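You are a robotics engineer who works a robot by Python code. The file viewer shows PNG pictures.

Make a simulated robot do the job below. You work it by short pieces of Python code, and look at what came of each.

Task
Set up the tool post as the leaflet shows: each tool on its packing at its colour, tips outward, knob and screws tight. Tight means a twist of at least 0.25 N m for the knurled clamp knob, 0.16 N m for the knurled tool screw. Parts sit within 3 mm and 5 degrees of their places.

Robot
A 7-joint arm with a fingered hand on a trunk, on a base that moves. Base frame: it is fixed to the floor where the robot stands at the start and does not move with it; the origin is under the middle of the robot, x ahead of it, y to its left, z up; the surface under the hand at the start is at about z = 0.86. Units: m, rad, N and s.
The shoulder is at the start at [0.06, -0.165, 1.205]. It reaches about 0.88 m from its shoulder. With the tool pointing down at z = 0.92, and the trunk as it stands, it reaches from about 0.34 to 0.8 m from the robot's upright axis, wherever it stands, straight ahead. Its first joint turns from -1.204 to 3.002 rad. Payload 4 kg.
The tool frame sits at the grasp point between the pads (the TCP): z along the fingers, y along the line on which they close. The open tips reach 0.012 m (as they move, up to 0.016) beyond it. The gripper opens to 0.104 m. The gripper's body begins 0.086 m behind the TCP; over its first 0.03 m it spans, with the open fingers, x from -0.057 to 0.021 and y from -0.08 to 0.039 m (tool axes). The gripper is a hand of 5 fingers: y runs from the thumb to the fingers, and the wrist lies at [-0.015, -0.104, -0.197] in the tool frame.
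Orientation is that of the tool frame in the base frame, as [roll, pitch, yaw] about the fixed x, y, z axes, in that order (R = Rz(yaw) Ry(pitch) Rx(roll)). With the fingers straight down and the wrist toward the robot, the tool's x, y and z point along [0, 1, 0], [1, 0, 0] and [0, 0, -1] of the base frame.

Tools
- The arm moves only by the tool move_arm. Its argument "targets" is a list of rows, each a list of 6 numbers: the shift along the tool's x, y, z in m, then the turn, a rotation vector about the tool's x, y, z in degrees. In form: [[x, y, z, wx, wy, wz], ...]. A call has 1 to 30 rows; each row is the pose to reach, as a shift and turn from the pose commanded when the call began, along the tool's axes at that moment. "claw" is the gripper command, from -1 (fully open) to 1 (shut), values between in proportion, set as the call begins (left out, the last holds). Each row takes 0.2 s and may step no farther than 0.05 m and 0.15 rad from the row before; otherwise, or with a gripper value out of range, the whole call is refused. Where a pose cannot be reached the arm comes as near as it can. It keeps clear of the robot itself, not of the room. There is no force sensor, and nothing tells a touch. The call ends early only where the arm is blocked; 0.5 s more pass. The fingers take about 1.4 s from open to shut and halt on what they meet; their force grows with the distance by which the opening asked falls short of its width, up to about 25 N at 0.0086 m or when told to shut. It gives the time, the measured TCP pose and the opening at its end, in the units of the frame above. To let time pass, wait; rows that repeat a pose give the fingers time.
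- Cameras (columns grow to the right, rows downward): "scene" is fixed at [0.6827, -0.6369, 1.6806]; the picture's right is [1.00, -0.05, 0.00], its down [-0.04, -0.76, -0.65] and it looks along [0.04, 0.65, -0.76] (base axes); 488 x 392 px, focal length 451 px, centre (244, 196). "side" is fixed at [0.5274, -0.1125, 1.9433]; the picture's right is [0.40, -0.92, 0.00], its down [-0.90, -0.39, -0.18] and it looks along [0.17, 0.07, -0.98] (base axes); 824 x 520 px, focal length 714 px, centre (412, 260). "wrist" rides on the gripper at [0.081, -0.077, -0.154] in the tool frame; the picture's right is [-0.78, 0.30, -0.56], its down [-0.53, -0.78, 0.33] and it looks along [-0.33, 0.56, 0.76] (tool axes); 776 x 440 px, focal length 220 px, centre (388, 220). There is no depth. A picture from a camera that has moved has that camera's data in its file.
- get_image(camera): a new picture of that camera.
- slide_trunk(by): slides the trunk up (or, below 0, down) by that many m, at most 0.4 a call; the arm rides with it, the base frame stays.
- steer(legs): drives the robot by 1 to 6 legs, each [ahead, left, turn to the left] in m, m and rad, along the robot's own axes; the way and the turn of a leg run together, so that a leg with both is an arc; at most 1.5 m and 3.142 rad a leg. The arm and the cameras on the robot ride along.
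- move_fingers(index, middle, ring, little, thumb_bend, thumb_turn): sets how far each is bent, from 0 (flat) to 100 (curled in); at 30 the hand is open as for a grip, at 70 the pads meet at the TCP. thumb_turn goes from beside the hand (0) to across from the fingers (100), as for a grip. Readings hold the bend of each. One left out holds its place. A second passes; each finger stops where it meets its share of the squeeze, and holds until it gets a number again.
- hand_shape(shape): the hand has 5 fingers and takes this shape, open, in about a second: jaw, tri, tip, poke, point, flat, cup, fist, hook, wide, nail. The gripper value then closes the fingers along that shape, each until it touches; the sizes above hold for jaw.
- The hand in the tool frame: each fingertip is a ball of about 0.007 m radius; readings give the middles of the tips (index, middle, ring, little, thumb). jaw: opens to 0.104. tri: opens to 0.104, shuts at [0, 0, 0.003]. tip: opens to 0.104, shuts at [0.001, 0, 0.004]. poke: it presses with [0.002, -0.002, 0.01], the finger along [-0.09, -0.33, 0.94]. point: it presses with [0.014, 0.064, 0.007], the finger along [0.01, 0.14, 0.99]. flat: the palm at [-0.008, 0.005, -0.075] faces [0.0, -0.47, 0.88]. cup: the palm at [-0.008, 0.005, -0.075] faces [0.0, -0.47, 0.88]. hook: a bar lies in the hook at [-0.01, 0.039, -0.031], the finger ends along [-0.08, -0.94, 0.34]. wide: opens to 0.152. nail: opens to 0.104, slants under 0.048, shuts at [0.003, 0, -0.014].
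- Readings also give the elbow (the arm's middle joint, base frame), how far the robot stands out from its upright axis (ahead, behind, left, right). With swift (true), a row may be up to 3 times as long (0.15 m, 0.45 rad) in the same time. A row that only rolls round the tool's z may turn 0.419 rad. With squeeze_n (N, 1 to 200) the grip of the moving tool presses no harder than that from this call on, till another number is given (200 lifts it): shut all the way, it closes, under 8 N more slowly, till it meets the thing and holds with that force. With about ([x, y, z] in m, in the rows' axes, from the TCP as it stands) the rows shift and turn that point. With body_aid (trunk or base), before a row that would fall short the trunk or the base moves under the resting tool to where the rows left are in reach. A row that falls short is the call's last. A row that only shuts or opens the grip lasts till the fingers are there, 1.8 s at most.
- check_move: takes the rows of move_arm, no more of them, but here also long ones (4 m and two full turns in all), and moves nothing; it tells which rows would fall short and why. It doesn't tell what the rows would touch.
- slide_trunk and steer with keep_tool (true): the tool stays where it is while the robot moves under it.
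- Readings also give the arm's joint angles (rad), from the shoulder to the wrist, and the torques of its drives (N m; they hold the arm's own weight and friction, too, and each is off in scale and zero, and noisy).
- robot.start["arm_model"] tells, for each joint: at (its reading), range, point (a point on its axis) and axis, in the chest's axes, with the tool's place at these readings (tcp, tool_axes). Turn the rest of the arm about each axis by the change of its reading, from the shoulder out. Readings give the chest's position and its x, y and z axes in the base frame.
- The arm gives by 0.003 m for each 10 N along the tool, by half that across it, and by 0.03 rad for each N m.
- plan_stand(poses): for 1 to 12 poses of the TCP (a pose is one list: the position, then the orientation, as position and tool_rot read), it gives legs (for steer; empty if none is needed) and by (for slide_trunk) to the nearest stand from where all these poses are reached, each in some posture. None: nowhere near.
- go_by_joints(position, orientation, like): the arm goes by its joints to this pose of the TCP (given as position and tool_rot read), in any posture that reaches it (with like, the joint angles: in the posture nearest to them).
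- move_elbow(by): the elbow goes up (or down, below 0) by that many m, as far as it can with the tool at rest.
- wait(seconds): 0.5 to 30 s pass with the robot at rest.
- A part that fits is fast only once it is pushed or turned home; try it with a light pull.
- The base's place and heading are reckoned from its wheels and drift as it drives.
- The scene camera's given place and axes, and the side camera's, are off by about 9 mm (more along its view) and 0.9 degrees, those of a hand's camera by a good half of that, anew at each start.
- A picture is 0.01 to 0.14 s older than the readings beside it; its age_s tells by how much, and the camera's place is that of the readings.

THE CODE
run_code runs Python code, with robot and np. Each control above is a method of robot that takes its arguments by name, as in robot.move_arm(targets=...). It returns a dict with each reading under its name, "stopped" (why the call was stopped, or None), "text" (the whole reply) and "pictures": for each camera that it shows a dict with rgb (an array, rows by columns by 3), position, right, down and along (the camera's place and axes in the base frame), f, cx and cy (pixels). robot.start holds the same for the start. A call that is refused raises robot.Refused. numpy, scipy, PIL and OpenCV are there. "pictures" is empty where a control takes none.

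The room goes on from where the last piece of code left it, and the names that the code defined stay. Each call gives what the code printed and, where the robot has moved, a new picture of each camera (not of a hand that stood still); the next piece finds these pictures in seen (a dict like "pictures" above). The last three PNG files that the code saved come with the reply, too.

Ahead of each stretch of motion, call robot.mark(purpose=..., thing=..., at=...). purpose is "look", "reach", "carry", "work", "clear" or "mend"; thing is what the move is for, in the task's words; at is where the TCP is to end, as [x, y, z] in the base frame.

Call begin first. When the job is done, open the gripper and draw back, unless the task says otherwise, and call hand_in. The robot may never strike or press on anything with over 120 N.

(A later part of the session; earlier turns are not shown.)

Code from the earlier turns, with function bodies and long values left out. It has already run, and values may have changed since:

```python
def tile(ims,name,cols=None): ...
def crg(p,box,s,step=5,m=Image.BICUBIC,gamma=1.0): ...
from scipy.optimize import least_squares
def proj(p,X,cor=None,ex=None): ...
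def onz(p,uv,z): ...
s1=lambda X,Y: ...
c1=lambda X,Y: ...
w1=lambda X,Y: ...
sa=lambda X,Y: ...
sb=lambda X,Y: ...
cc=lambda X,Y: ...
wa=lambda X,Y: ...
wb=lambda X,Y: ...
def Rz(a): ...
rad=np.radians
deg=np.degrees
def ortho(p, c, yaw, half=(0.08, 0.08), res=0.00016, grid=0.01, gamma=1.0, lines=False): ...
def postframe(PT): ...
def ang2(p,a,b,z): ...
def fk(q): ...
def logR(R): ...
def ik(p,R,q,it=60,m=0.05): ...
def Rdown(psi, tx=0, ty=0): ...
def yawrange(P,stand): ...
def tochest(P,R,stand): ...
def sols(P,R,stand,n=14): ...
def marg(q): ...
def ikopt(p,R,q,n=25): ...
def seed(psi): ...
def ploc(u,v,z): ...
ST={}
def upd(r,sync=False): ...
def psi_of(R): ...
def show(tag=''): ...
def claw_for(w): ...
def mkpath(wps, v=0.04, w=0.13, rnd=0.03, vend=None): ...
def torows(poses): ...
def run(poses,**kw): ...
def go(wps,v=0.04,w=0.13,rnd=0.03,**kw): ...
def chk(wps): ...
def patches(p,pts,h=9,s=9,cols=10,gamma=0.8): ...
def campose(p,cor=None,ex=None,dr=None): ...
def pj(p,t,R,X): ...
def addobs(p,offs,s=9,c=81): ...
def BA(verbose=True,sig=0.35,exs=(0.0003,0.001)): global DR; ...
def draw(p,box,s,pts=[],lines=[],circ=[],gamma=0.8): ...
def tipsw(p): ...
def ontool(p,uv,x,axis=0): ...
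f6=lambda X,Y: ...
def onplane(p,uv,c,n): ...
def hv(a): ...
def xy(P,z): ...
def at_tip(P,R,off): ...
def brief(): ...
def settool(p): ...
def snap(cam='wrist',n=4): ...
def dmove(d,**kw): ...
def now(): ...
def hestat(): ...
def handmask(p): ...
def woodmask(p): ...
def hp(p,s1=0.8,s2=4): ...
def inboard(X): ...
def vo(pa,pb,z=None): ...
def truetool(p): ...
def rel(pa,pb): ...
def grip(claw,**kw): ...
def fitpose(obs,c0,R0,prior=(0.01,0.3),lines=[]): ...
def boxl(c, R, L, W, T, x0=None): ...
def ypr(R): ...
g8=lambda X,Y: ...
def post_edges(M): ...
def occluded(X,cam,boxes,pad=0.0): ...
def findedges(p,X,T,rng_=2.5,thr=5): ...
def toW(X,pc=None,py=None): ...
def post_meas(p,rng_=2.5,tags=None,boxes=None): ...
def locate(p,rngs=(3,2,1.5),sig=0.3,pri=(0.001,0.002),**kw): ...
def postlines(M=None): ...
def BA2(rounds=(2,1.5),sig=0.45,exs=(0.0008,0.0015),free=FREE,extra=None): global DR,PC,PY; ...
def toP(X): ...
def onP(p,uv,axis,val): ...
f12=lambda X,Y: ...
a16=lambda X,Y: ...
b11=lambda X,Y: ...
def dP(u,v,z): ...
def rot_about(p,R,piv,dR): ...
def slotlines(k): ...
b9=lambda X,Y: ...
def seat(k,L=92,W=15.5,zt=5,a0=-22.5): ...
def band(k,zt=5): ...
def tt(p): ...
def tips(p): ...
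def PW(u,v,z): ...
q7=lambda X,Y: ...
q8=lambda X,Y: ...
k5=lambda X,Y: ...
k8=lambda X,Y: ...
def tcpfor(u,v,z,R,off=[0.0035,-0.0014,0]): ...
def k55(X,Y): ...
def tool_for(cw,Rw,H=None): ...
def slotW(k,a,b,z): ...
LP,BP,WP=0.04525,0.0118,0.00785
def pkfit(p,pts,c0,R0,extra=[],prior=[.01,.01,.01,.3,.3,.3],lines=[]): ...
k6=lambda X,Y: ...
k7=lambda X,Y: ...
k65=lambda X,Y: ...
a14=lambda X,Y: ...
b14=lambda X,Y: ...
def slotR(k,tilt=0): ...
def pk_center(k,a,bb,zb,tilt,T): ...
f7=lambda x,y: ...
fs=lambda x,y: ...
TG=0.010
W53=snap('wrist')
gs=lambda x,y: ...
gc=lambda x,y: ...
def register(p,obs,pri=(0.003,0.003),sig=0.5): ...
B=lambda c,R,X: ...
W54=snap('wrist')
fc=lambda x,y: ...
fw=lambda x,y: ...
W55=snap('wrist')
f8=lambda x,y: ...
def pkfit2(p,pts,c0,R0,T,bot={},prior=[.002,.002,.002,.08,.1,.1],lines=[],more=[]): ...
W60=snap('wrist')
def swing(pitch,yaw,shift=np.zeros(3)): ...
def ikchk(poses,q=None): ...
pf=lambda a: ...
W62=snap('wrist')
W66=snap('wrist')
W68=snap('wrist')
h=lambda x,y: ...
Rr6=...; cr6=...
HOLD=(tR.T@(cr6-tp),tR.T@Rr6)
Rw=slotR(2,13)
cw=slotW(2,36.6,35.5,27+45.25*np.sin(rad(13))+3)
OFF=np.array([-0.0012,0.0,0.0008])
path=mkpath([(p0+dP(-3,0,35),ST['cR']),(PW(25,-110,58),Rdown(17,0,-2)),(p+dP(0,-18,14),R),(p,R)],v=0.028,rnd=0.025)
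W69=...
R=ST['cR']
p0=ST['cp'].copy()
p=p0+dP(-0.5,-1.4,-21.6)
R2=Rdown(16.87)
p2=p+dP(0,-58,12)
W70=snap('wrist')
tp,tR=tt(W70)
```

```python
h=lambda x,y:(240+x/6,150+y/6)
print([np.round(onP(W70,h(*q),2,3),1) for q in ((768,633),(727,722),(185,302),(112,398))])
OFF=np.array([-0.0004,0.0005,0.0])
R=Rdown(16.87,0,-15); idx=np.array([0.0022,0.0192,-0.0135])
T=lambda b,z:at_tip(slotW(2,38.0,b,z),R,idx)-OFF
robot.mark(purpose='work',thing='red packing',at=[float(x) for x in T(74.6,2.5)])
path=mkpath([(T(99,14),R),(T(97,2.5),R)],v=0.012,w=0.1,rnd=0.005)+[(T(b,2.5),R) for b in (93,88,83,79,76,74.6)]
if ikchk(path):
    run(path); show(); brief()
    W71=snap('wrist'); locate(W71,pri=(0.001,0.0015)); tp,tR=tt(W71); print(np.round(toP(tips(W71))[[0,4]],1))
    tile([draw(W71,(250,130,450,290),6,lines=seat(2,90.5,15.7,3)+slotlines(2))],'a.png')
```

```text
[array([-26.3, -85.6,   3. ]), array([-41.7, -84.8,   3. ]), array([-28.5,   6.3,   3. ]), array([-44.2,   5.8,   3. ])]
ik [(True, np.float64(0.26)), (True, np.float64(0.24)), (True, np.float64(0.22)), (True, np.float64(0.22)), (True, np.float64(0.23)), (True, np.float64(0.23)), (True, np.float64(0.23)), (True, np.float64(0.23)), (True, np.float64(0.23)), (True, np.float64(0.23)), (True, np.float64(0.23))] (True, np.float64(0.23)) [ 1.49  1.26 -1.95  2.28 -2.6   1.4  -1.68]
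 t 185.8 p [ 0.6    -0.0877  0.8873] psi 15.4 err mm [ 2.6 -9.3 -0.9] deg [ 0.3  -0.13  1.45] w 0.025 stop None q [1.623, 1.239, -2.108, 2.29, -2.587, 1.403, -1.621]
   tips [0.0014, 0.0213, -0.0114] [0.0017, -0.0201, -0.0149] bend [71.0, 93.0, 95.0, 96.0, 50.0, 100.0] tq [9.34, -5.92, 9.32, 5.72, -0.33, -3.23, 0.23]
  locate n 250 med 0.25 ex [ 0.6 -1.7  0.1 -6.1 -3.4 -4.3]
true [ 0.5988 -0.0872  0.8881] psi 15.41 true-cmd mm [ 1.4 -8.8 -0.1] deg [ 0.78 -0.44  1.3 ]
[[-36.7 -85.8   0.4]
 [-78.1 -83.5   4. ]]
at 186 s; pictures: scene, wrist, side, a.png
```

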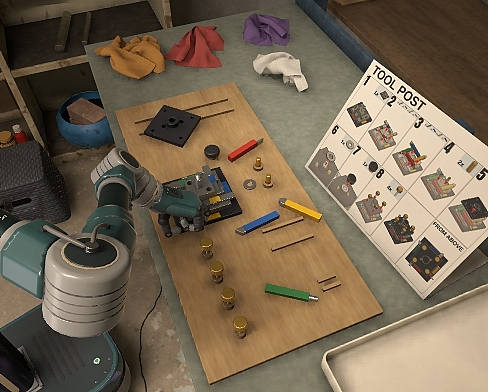

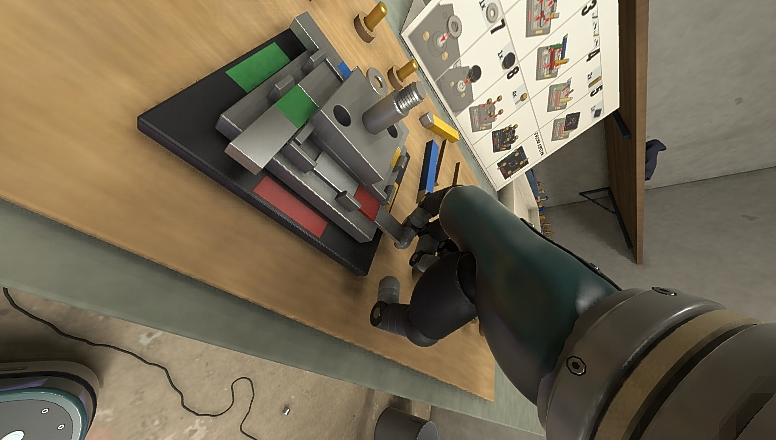

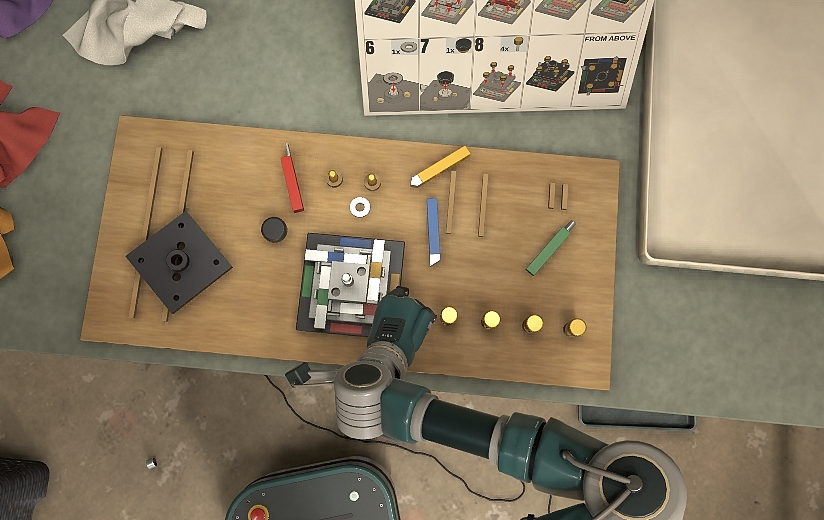

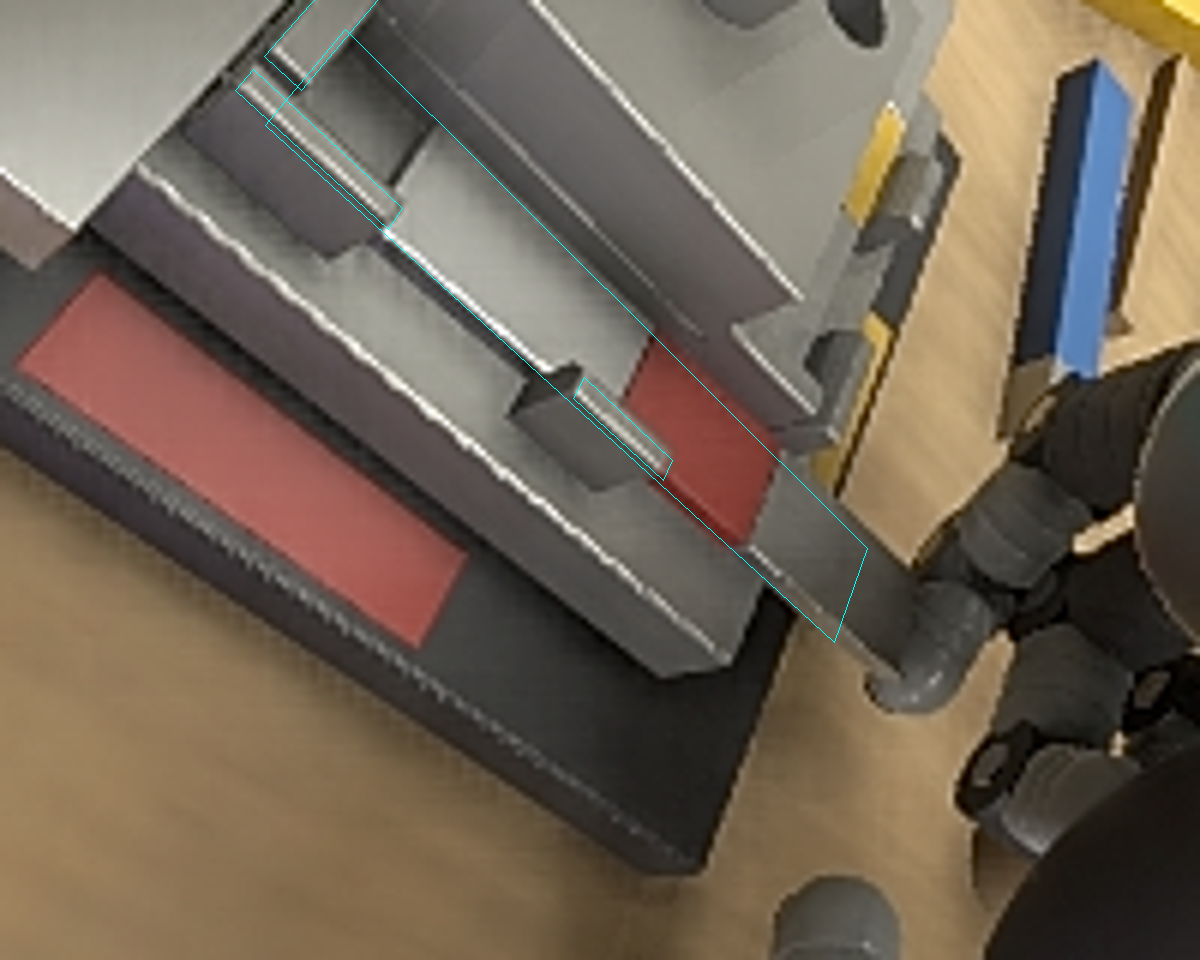

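```python
Ta=lambda a,b,z=2.5:at_tip(slotW(2,a,b,z),R,idx)-OFF
robot.mark(purpose='mend',thing='red packing',at=[float(x) for x in Ta(41,85)])
run([(Ta(38,80),R),(Ta(38,85),R),(Ta(39.5,85.7),R),(Ta(41,85.3),R),(Ta(41.3,84.0),R)]); show(); brief()
W72=snap('wrist'); locate(W72,pri=(0.001,0.0015)); tp,tR=tt(W72); print(np.round(toP(tips(W72))[[0,4]],1))
tile([draw(W72,(250,130,450,290),6,lines=seat(2,90.5,15.7,3)+slotlines(2))],'a.png')
```

```text
t 187.3 p [ 0.597  -0.0882  0.8881] psi 16.7 err mm [-0.   0.2 -0.1] deg [ 0.07 -0.07  0.12] w 0.0249 stop None q [1.627, 1.274, -2.11, 2.304, -2.599, 1.377, -1.653]
   tips [0.0018, 0.0184, -0.0137] [0.0017, -0.0201, -0.0149] bend [71.0, 93.0, 95.0, 96.0, 50.0, 100.0] tq [7.8, 1.02, 6.47, 1.3, -0.33, 0.05, 0.02]
  locate n 252 med 0.28 ex [ 2.1 -1.7 -0.3 -8.5 -5.8 -6.7]
true [ 0.5967 -0.0885  0.8894] psi 16.73 true-cmd mm [-0.3 -0.1  1.2] deg [ 0.69 -0.26 -0.04]
[[-42.  -84.9   3.8]
 [-80.5 -84.6   5.4]]
at 187 s; pictures: scene, wrist, side, a.png
```

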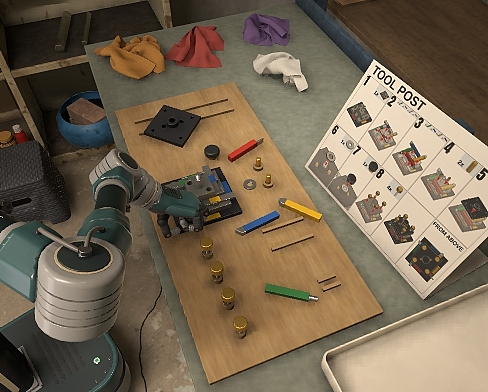

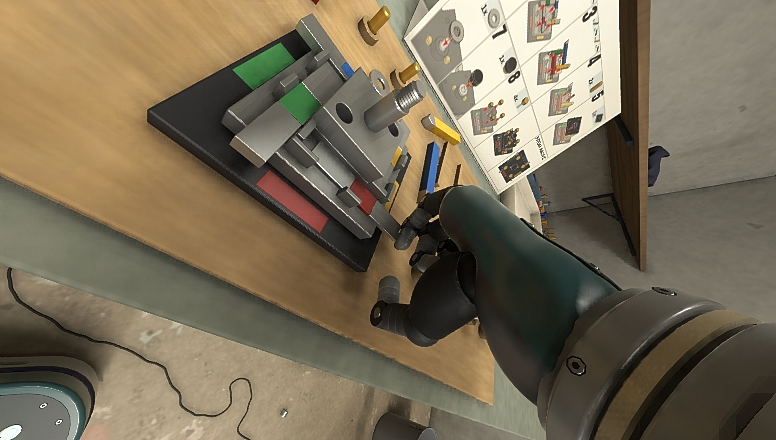

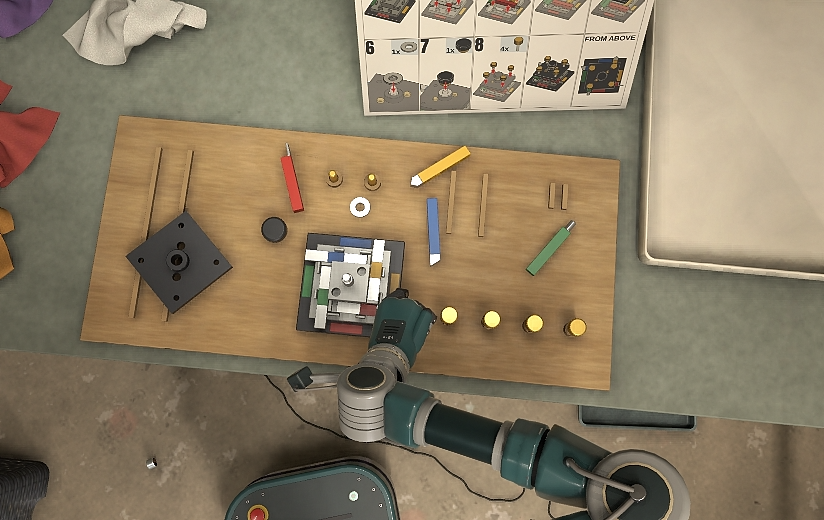

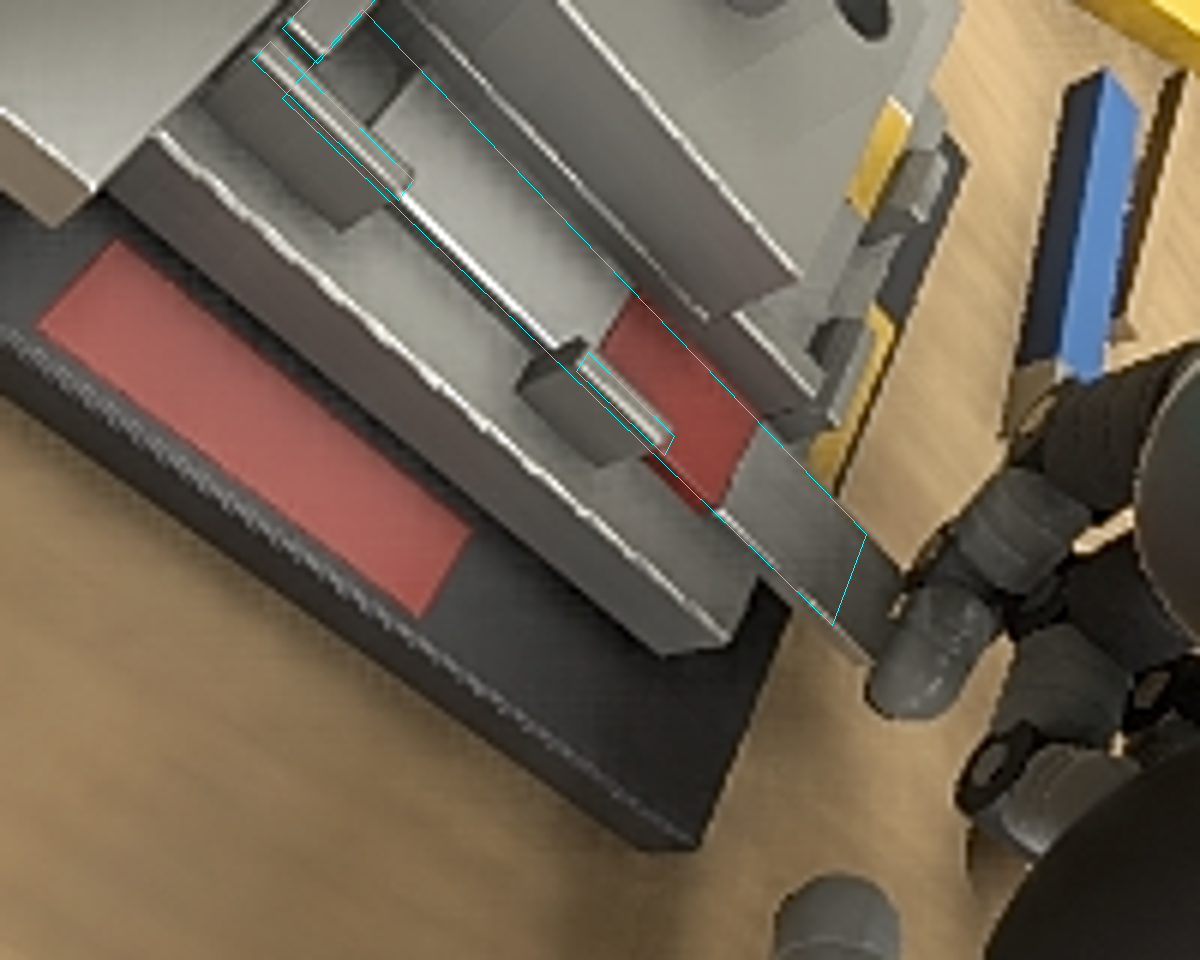

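```python
robot.mark(purpose='work',thing='red packing',at=[float(x) for x in Ta(39.5,74.0)])
run([(Ta(40,81),R),(Ta(39.5,77),R),(Ta(39.5,74.8),R),(Ta(39.5,73.8),R)]); show(); brief()
W73=snap('wrist'); locate(W73,pri=(0.001,0.0015)); tp,tR=tt(W73); print(np.round(toP(tips(W73))[[0,4]],1))
S=snap('side',8); C=snap('scene',8)
tile([draw(W73,(260,130,460,290),6,lines=seat(2,90.5,15.7,3)+slotlines(2))],'a.png')
```

```text
t 188.6 p [ 0.5944 -0.0778  0.8883] psi 16.6 err mm [-1.4  0.3  0.1] deg [0.1  0.05 0.23] w 0.0248 stop None q [1.618, 1.236, -2.101, 2.297, -2.588, 1.396, -1.628]
   tips [0.0034, 0.0196, -0.0125] [0.0017, -0.0201, -0.0149] bend [71.0, 93.0, 95.0, 96.0, 50.0, 100.0] tq [7.66, -0.23, 6.91, 1.43, -0.47, -0.15, 0.16]
  locate n 235 med 0.33 ex [ 1.1  0.6 -1.1 -1.8 -7.4 -5.7]
true [ 0.5954 -0.0789  0.8883] psi 16.88 true-cmd mm [-0.3 -0.8  0.1] deg [ 0.49 -0.01 -0.14]
[[-39.3 -74.1   1.2]
 [-79.  -75.2   4.3]]
at 189 s; pictures: scene, wrist, side, a.png
```

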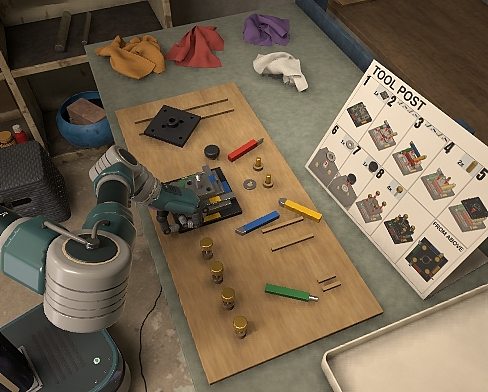

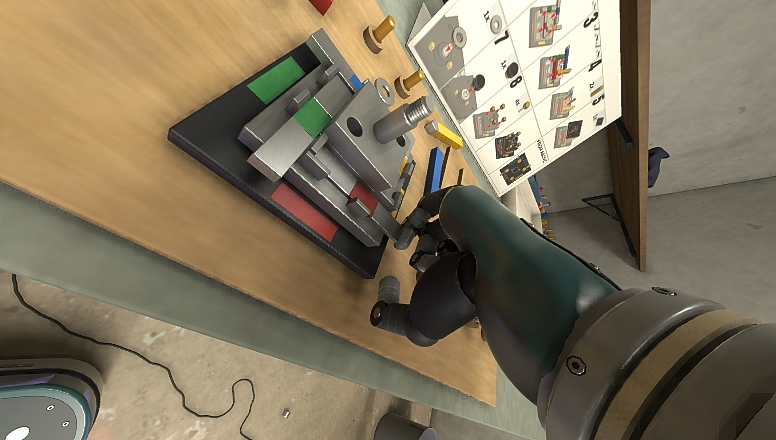

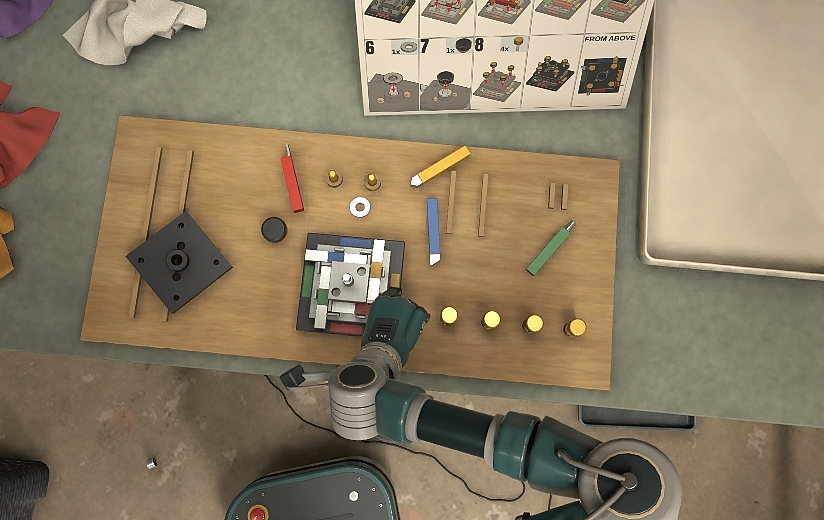

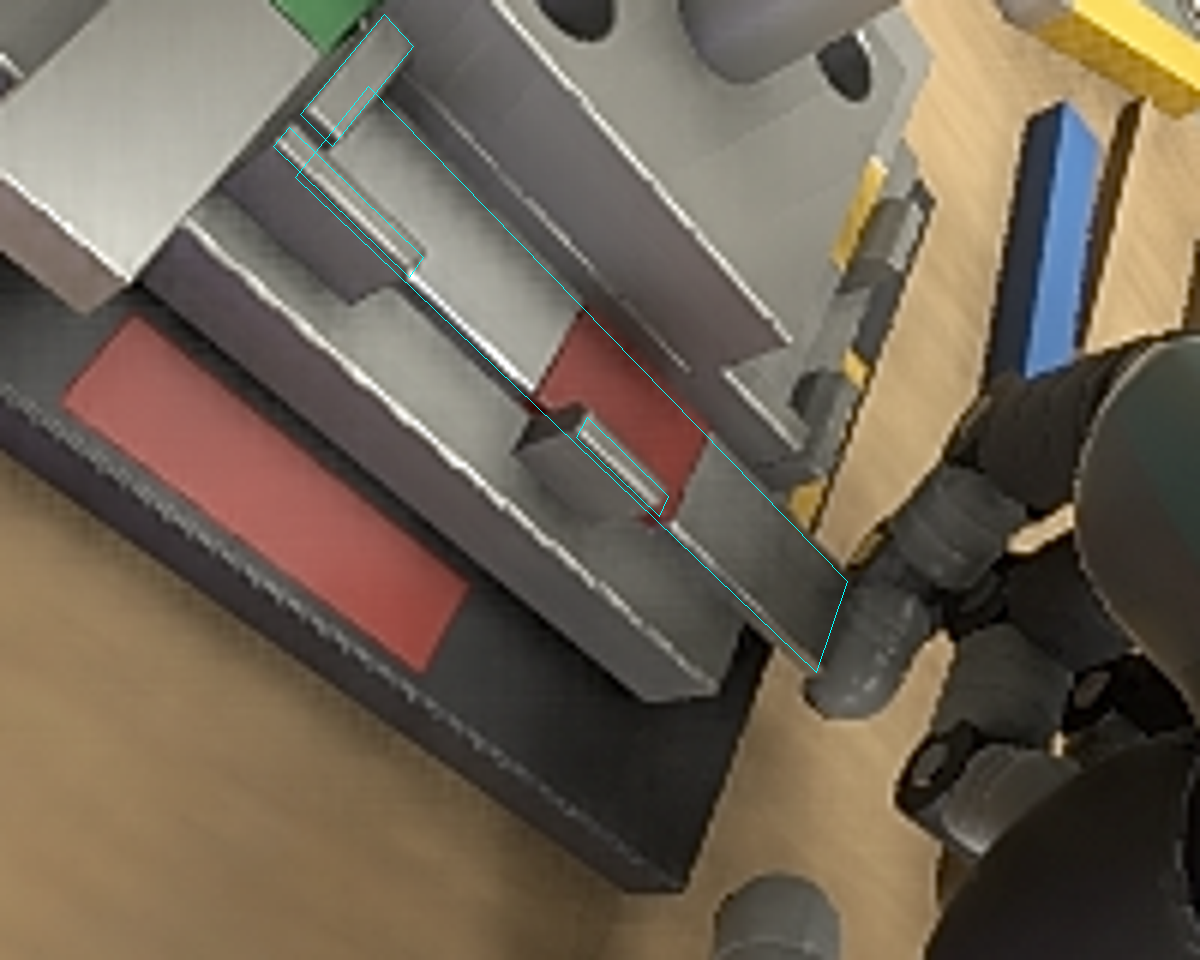

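```python
tile([crg(S,(268,138,318,218),11),crg(C,(218,125,273,175),14),crg(W69,(295,45,350,130),10)],'a.png')
tile([crg(S,(400,138,480,198),10),crg(C,(270,190,330,230),13),crg(W66,(290,135,410,185),7),crg(W60,(255,350,335,440),7)],'b.png',2)
```

```text
at 189 s; pictures: b.png
```

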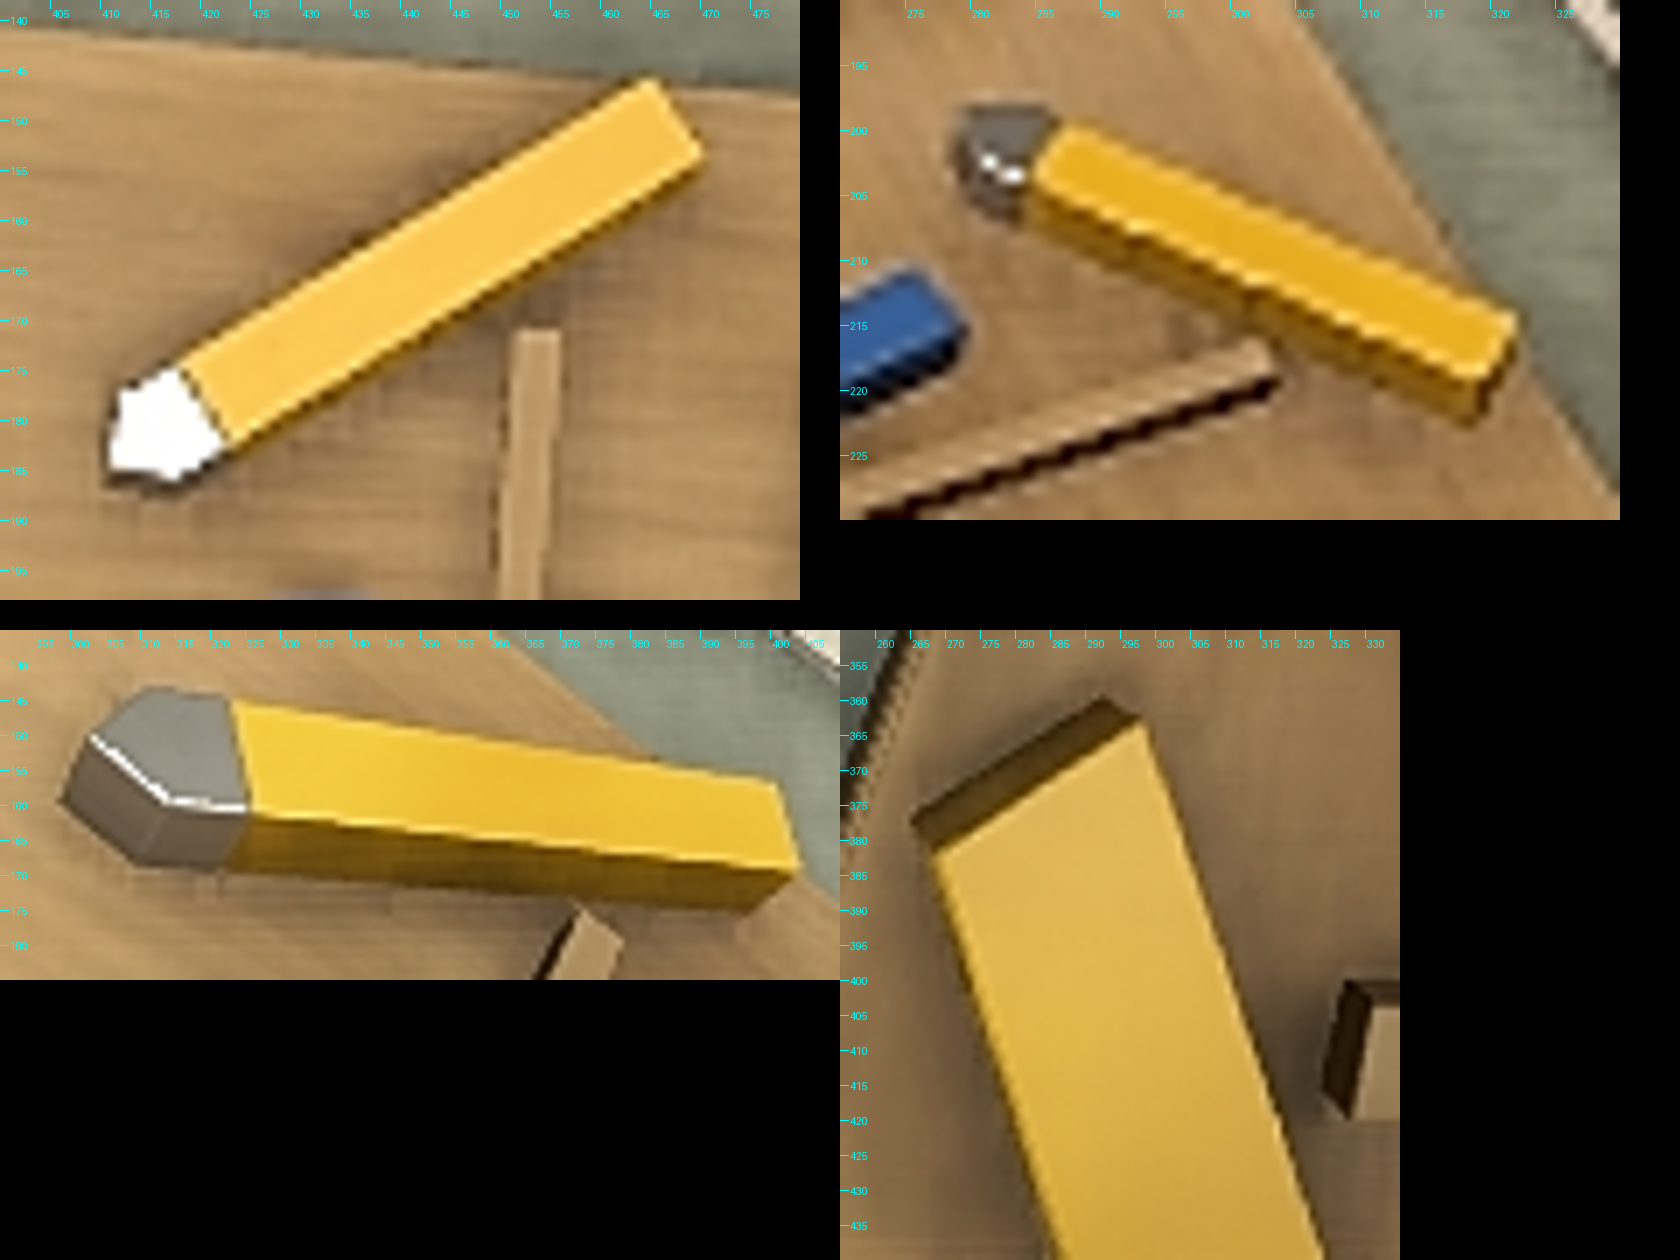

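```python
def toolfit(obs,c0,yaw0,H0,L0=0.086,W0=0.0157,fixL=False):
    # obs: (p,key,uv); key: b/t (butt / shank's tip end) + L/R (left seen from butt to tip) + optional _ for the bottom corner
    def X(x,k):
        L,W,H=x[4:7]; q=np.array([(-L/2 if k[0]=='b' else L/2),(W/2 if k[1]=='L' else -W/2),(-H if k.endswith('_') else 0)])
        return x[:3]+Rz(x[3])@q
    x0=np.r_[c0,yaw0,L0,W0,H0]
    f=lambda x:np.concatenate([(proj(p,X(x,k))-uv)/0.4 for p,k,uv in obs]+[(x-x0)/[.02,.02,.01,.3,.0003 if fixL else .003,.0003 if fixL else .001,.003]])
    s=least_squares(f,x0,x_scale=0.001); x=s.x
    print('res',np.round(s.fun[:-7]*0.4,1)); print('centre top',np.round(toP(x[:3]),1),'world',np.round(x[:3],4),'heading %.2f'%deg(x[3]),'LWH',np.round(x[4:]*1000,2),'bottom %.1f'%(toP(x[:3])[2]-x[6]*1000))
    return x
s_=lambda x,y:(400+x/10,138+y/10); c_=lambda x,y:(270+(x-840)/13,190+y/13); a_=lambda x,y:(290+x/7,135+(y-630)/7); b_=lambda x,y:(255+(x-840)/7,350+(y-630)/7)
TL={}
TL['yellow']=toolfit([(S,'bR',s_(653,76)),(S,'bL',s_(706,157)),(S,'tR',s_(180,361)),(S,'tL',s_(230,444)),
 (C,'bR',c_(1521,318)),(C,'bL',c_(1482,381)),(C,'bL_',c_(1472,429)),(C,'tR',c_(1067,117)),(C,'tL',c_(1028,180)),
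 (W66,'bR',a_(777,784)),(W66,'bL',a_(801,871)),(W66,'bL_',a_(744,914)),(W66,'tR',a_(232,700)),(W66,'tL',a_(253,812)),(W66,'tL_',a_(229,872)),
 (W60,'bL',b_(1143,720)),(W60,'bR',b_(932,853)),(W60,'bL_',b_(1104,695)),(W60,'bR_',b_(910,822))],np.array([0.855,-0.043,0.888]),rad(145),0.013)
x=TL['yellow']; print('tip',(Rz(-x[3])@(onz(W66,a_(90,737),x[2])-x[:3]))*1000)
tile([crg(S,(268,138,318,218),11),crg(C,(218,125,273,175),14),crg(W69,(295,45,350,130),10)],'t1.png')
tile([crg(S,(415,190,455,275),10),crg(W66,(245,180,350,345),5),crg(W62,(275,185,370,345),5)],'t2.png')
tile([crg(S,(520,215,585,285),11),crg(C,(258,275,325,310),12),crg(W55,(235,310,345,440),6)],'t3.png')
```

```text
res [-0.3  0.2 -0.1  0.3 -0.1  0.1  0.4  0.2  0.1  0.1  0.2  0.1  0.2  0.   0.2  0.4  0.1  0.2 -0.5 -0.4 -0.1  0.   0.8 -0.1  0.3 -0.1  0.6  0.2 -1.1 -0.4 -0.1
  0.1  0.1  0.4  0.1  0.  -0.1 -0.7]
centre top [ 201.  -123.1  -11.4] world [ 0.8566 -0.044   0.8867] heading 144.19 LWH [86.18 15.67 13.17] bottom -24.6
tip [61.2435  0.2084  0.    ]
at 189 s; pictures: t2.png
```

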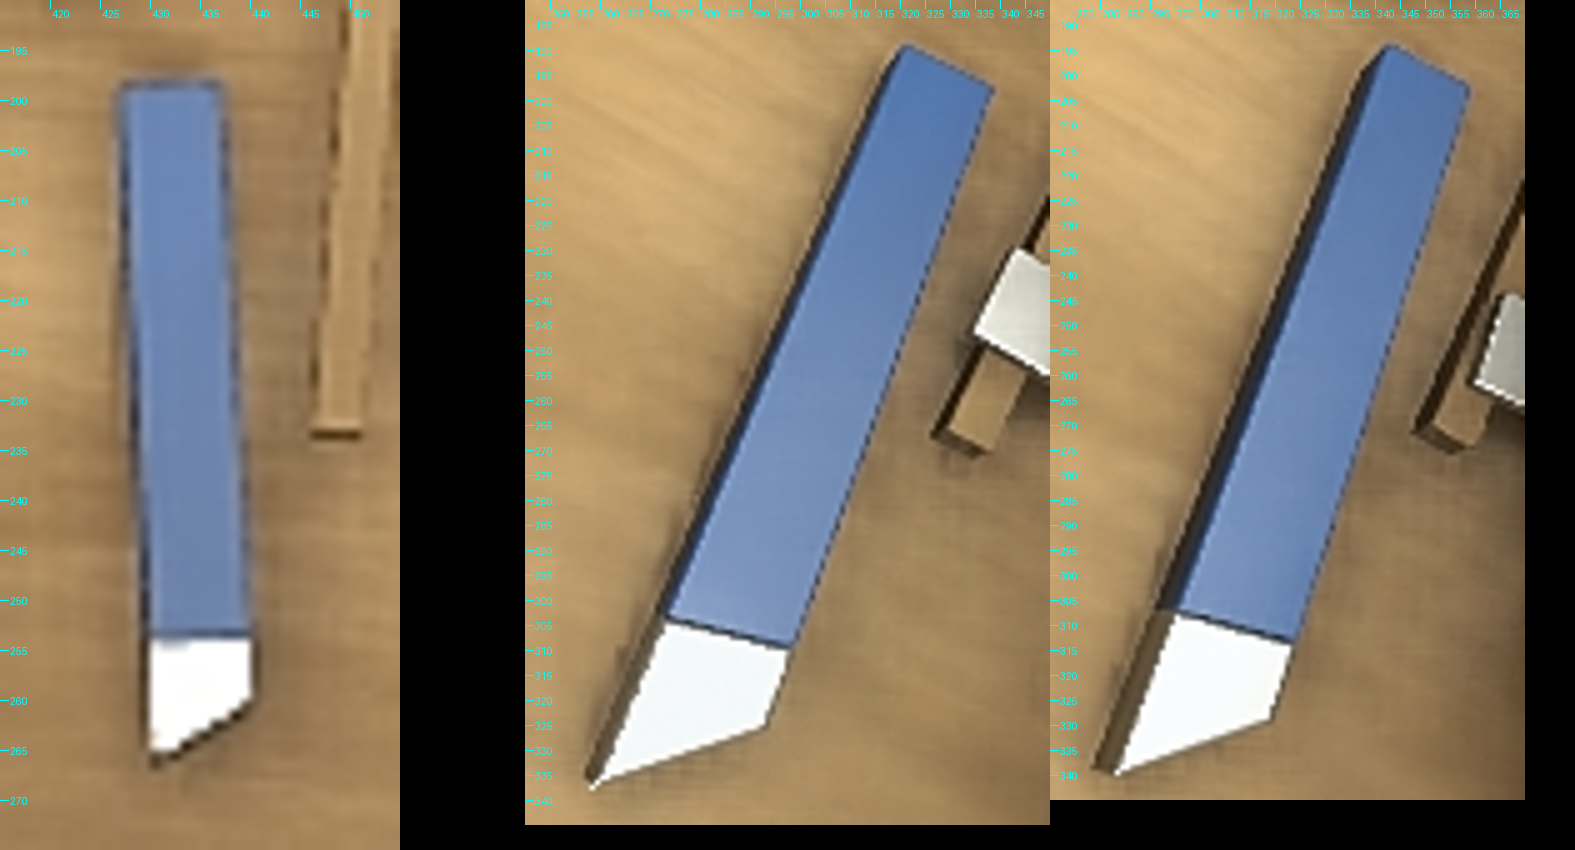

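```python
s_=lambda x,y:(415+x/10,190+y/10); a_=lambda x,y:(245+(x-525)/5,180+y/5); b_=lambda x,y:(275+(x-1050)/5,185+y/5)
TL['blue']=toolfit([(S,'bR',s_(121,82)),(S,'bL',s_(219,82)),(S,'tR',s_(150,636)),(S,'tL',s_(252,634)),
 (W66,'bR',a_(905,43)),(W66,'bL',a_(994,89)),(W66,'tR',a_(670,615)),(W66,'tL',a_(792,648)),
 (W62,'bR',b_(1391,43)),(W62,'bL',b_(1471,87)),(W62,'tR',b_(1177,609)),(W62,'tL',b_(1297,642)),(W62,'tR_',b_(1155,609))],np.array([0.757,-0.066,0.886]),rad(-156),0.011)
tile([crg(S,(268,138,318,218),10),crg(C,(218,125,273,175),11),crg(W69,(295,45,350,130),10)],'t1.png')
tile([crg(S,(520,215,585,285),10),crg(C,(258,275,325,310),9),crg(W55,(235,310,345,440),6)],'t3.png')
```

```text
res [ 0.1  0.2  0.3 -0.2 -0.   1.  -0.1  0.7  0.1  0.1 -0.2 -0.3 -0.8  0.1  0.1 -0.3 -0.1  0.1  0.2  0.1  0.6 -0.4  0.1 -0.5  0.1  0.3]
centre top [ 102.7 -115.3  -15.3] world [ 0.7602 -0.0651  0.8829] heading -155.23 LWH [87.91 15.43 12.27] bottom -27.5
at 189 s; pictures: t1.png, t3.png
```

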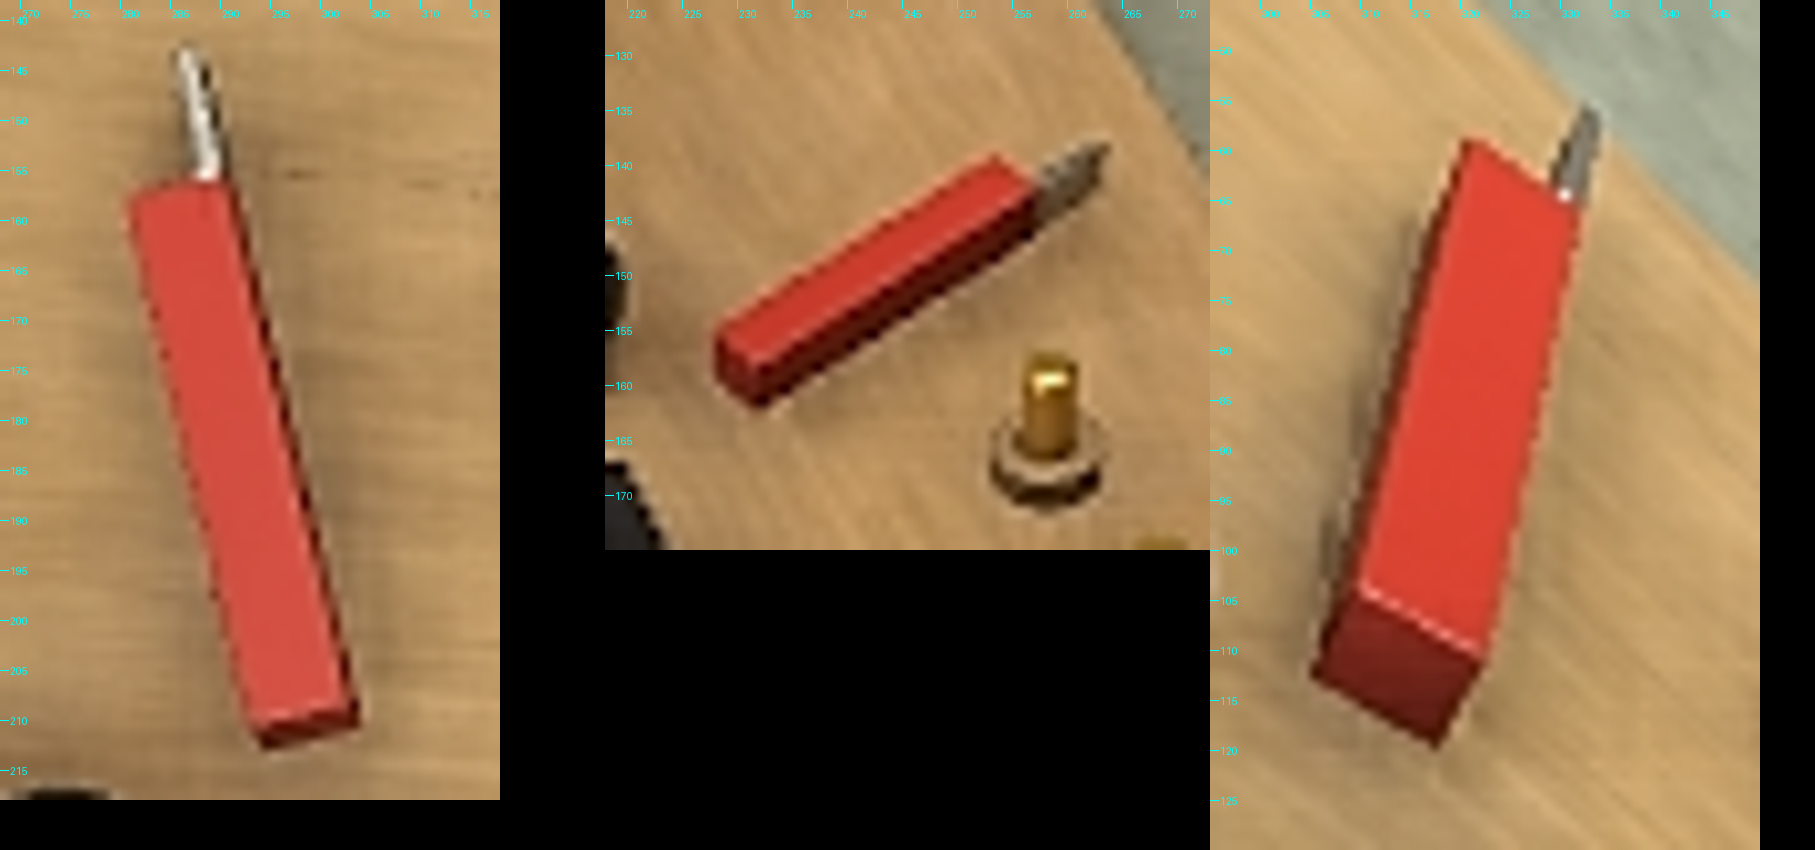

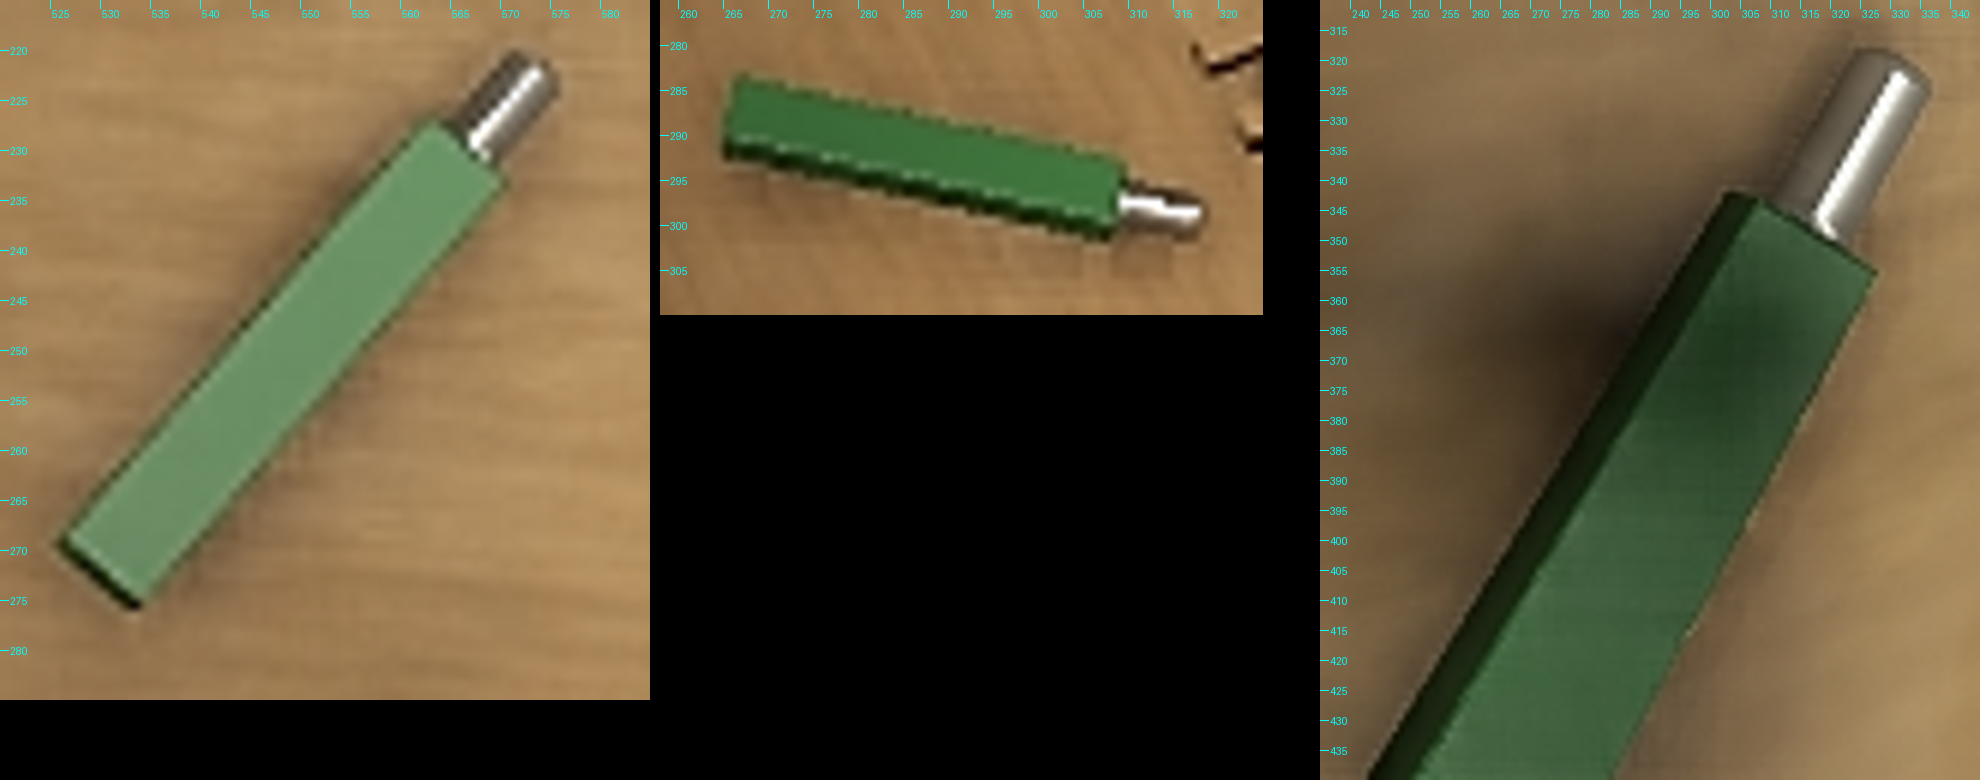

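```python
s_=lambda x,y:(268+x/10,138+y/10); c_=lambda x,y:(218+(x-605)/11,125+y/11); a_=lambda x,y:(295+(x-1210)/10,45+y/10)
TL['red']=toolfit([(S,'tL',s_(126,198)),(S,'tR',s_(223,177)),(S,'bL',s_(250,725)),(S,'bR',s_(347,700)),(S,'bL_',s_(264,751)),(S,'bR_',s_(362,726)),
 (C,'tL',c_(996,154)),(C,'tR',c_(1037,188)),(C,'bL',c_(714,333)),(C,'bR',c_(753,372)),(C,'bR_',c_(759,411)),
 (W69,'tL',a_(1470,137)),(W69,'tR',a_(1583,210)),(W69,'bL',a_(1358,587)),(W69,'bR',a_(1486,655)),(W69,'bL_',a_(1309,675)),(W69,'bR_',a_(1439,749))],np.array([0.74,0.16,0.89]),rad(36),0.016,fixL=True)
s_=lambda x,y:(520+x/10,215+y/10); c_=lambda x,y:(258+(x-660)/9,275+y/9); a_=lambda x,y:(235+(x-1320)/6,310+y/6)
TL['green']=toolfit([(S,'tL',s_(432,118)),(S,'tR',s_(507,183)),(S,'bL',s_(67,535)),(S,'bR',s_(144,601)),
 (C,'bL',c_(737,73)),(C,'bR',c_(724,139)),(C,'tL',c_(1128,163)),(C,'tR',c_(1115,229)),(C,'bR_',c_(722,157)),
 (W55,'tL',a_(1761,200)),(W55,'tR',a_(1879,272)),(W55,'tL_',a_(1729,190))],np.array([0.787,-0.24,0.884]),rad(-20),0.009,fixL=True)
# leaflet plane
print('leaflet pts')
tile([crg(W54,(380,55,475,165),9),crg(W55,(325,0,425,105),9)],'t1.png')
tile([crg(W53,(315,60,410,165),9),crg(W60,(30,0,200,150),5.5)],'t2.png')
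```

```text
res [ 0.1  0.2  0.1 -0.1 -0.   0.1  0.2  0.1  0.2 -0.1  0.2 -0.1 -0.2 -0.   0.2 -0.  -0.2 -0.3  0.4 -0.6 -0.   0.3 -0.1 -0.1 -0.2  0.3 -0.3 -0.4  0.1  0.3  0.1
  0.2 -0.1 -0.3]
centre top [149.  107.8 -10. ] world [0.7398 0.1618 0.8882] heading 36.58 LWH [86.16 15.48 15.37] bottom -25.4
res [-0.5  0.3 -0.1  0.4 -0.3  0.1 -0.1  0.3  0.2  0.3 -0.1 -0.1 -0.2 -0.2  0.  -0.4 -0.   0.1  0.1 -0.2  0.2  0.   0.1 -0.3]
centre top [  80.  -292.2  -14.5] world [ 0.7898 -0.241   0.8837] heading -19.47 LWH [85.82 15.58  9.1 ] bottom -23.6
leaflet pts
at 189 s; pictures: t1.png, t2.png
```

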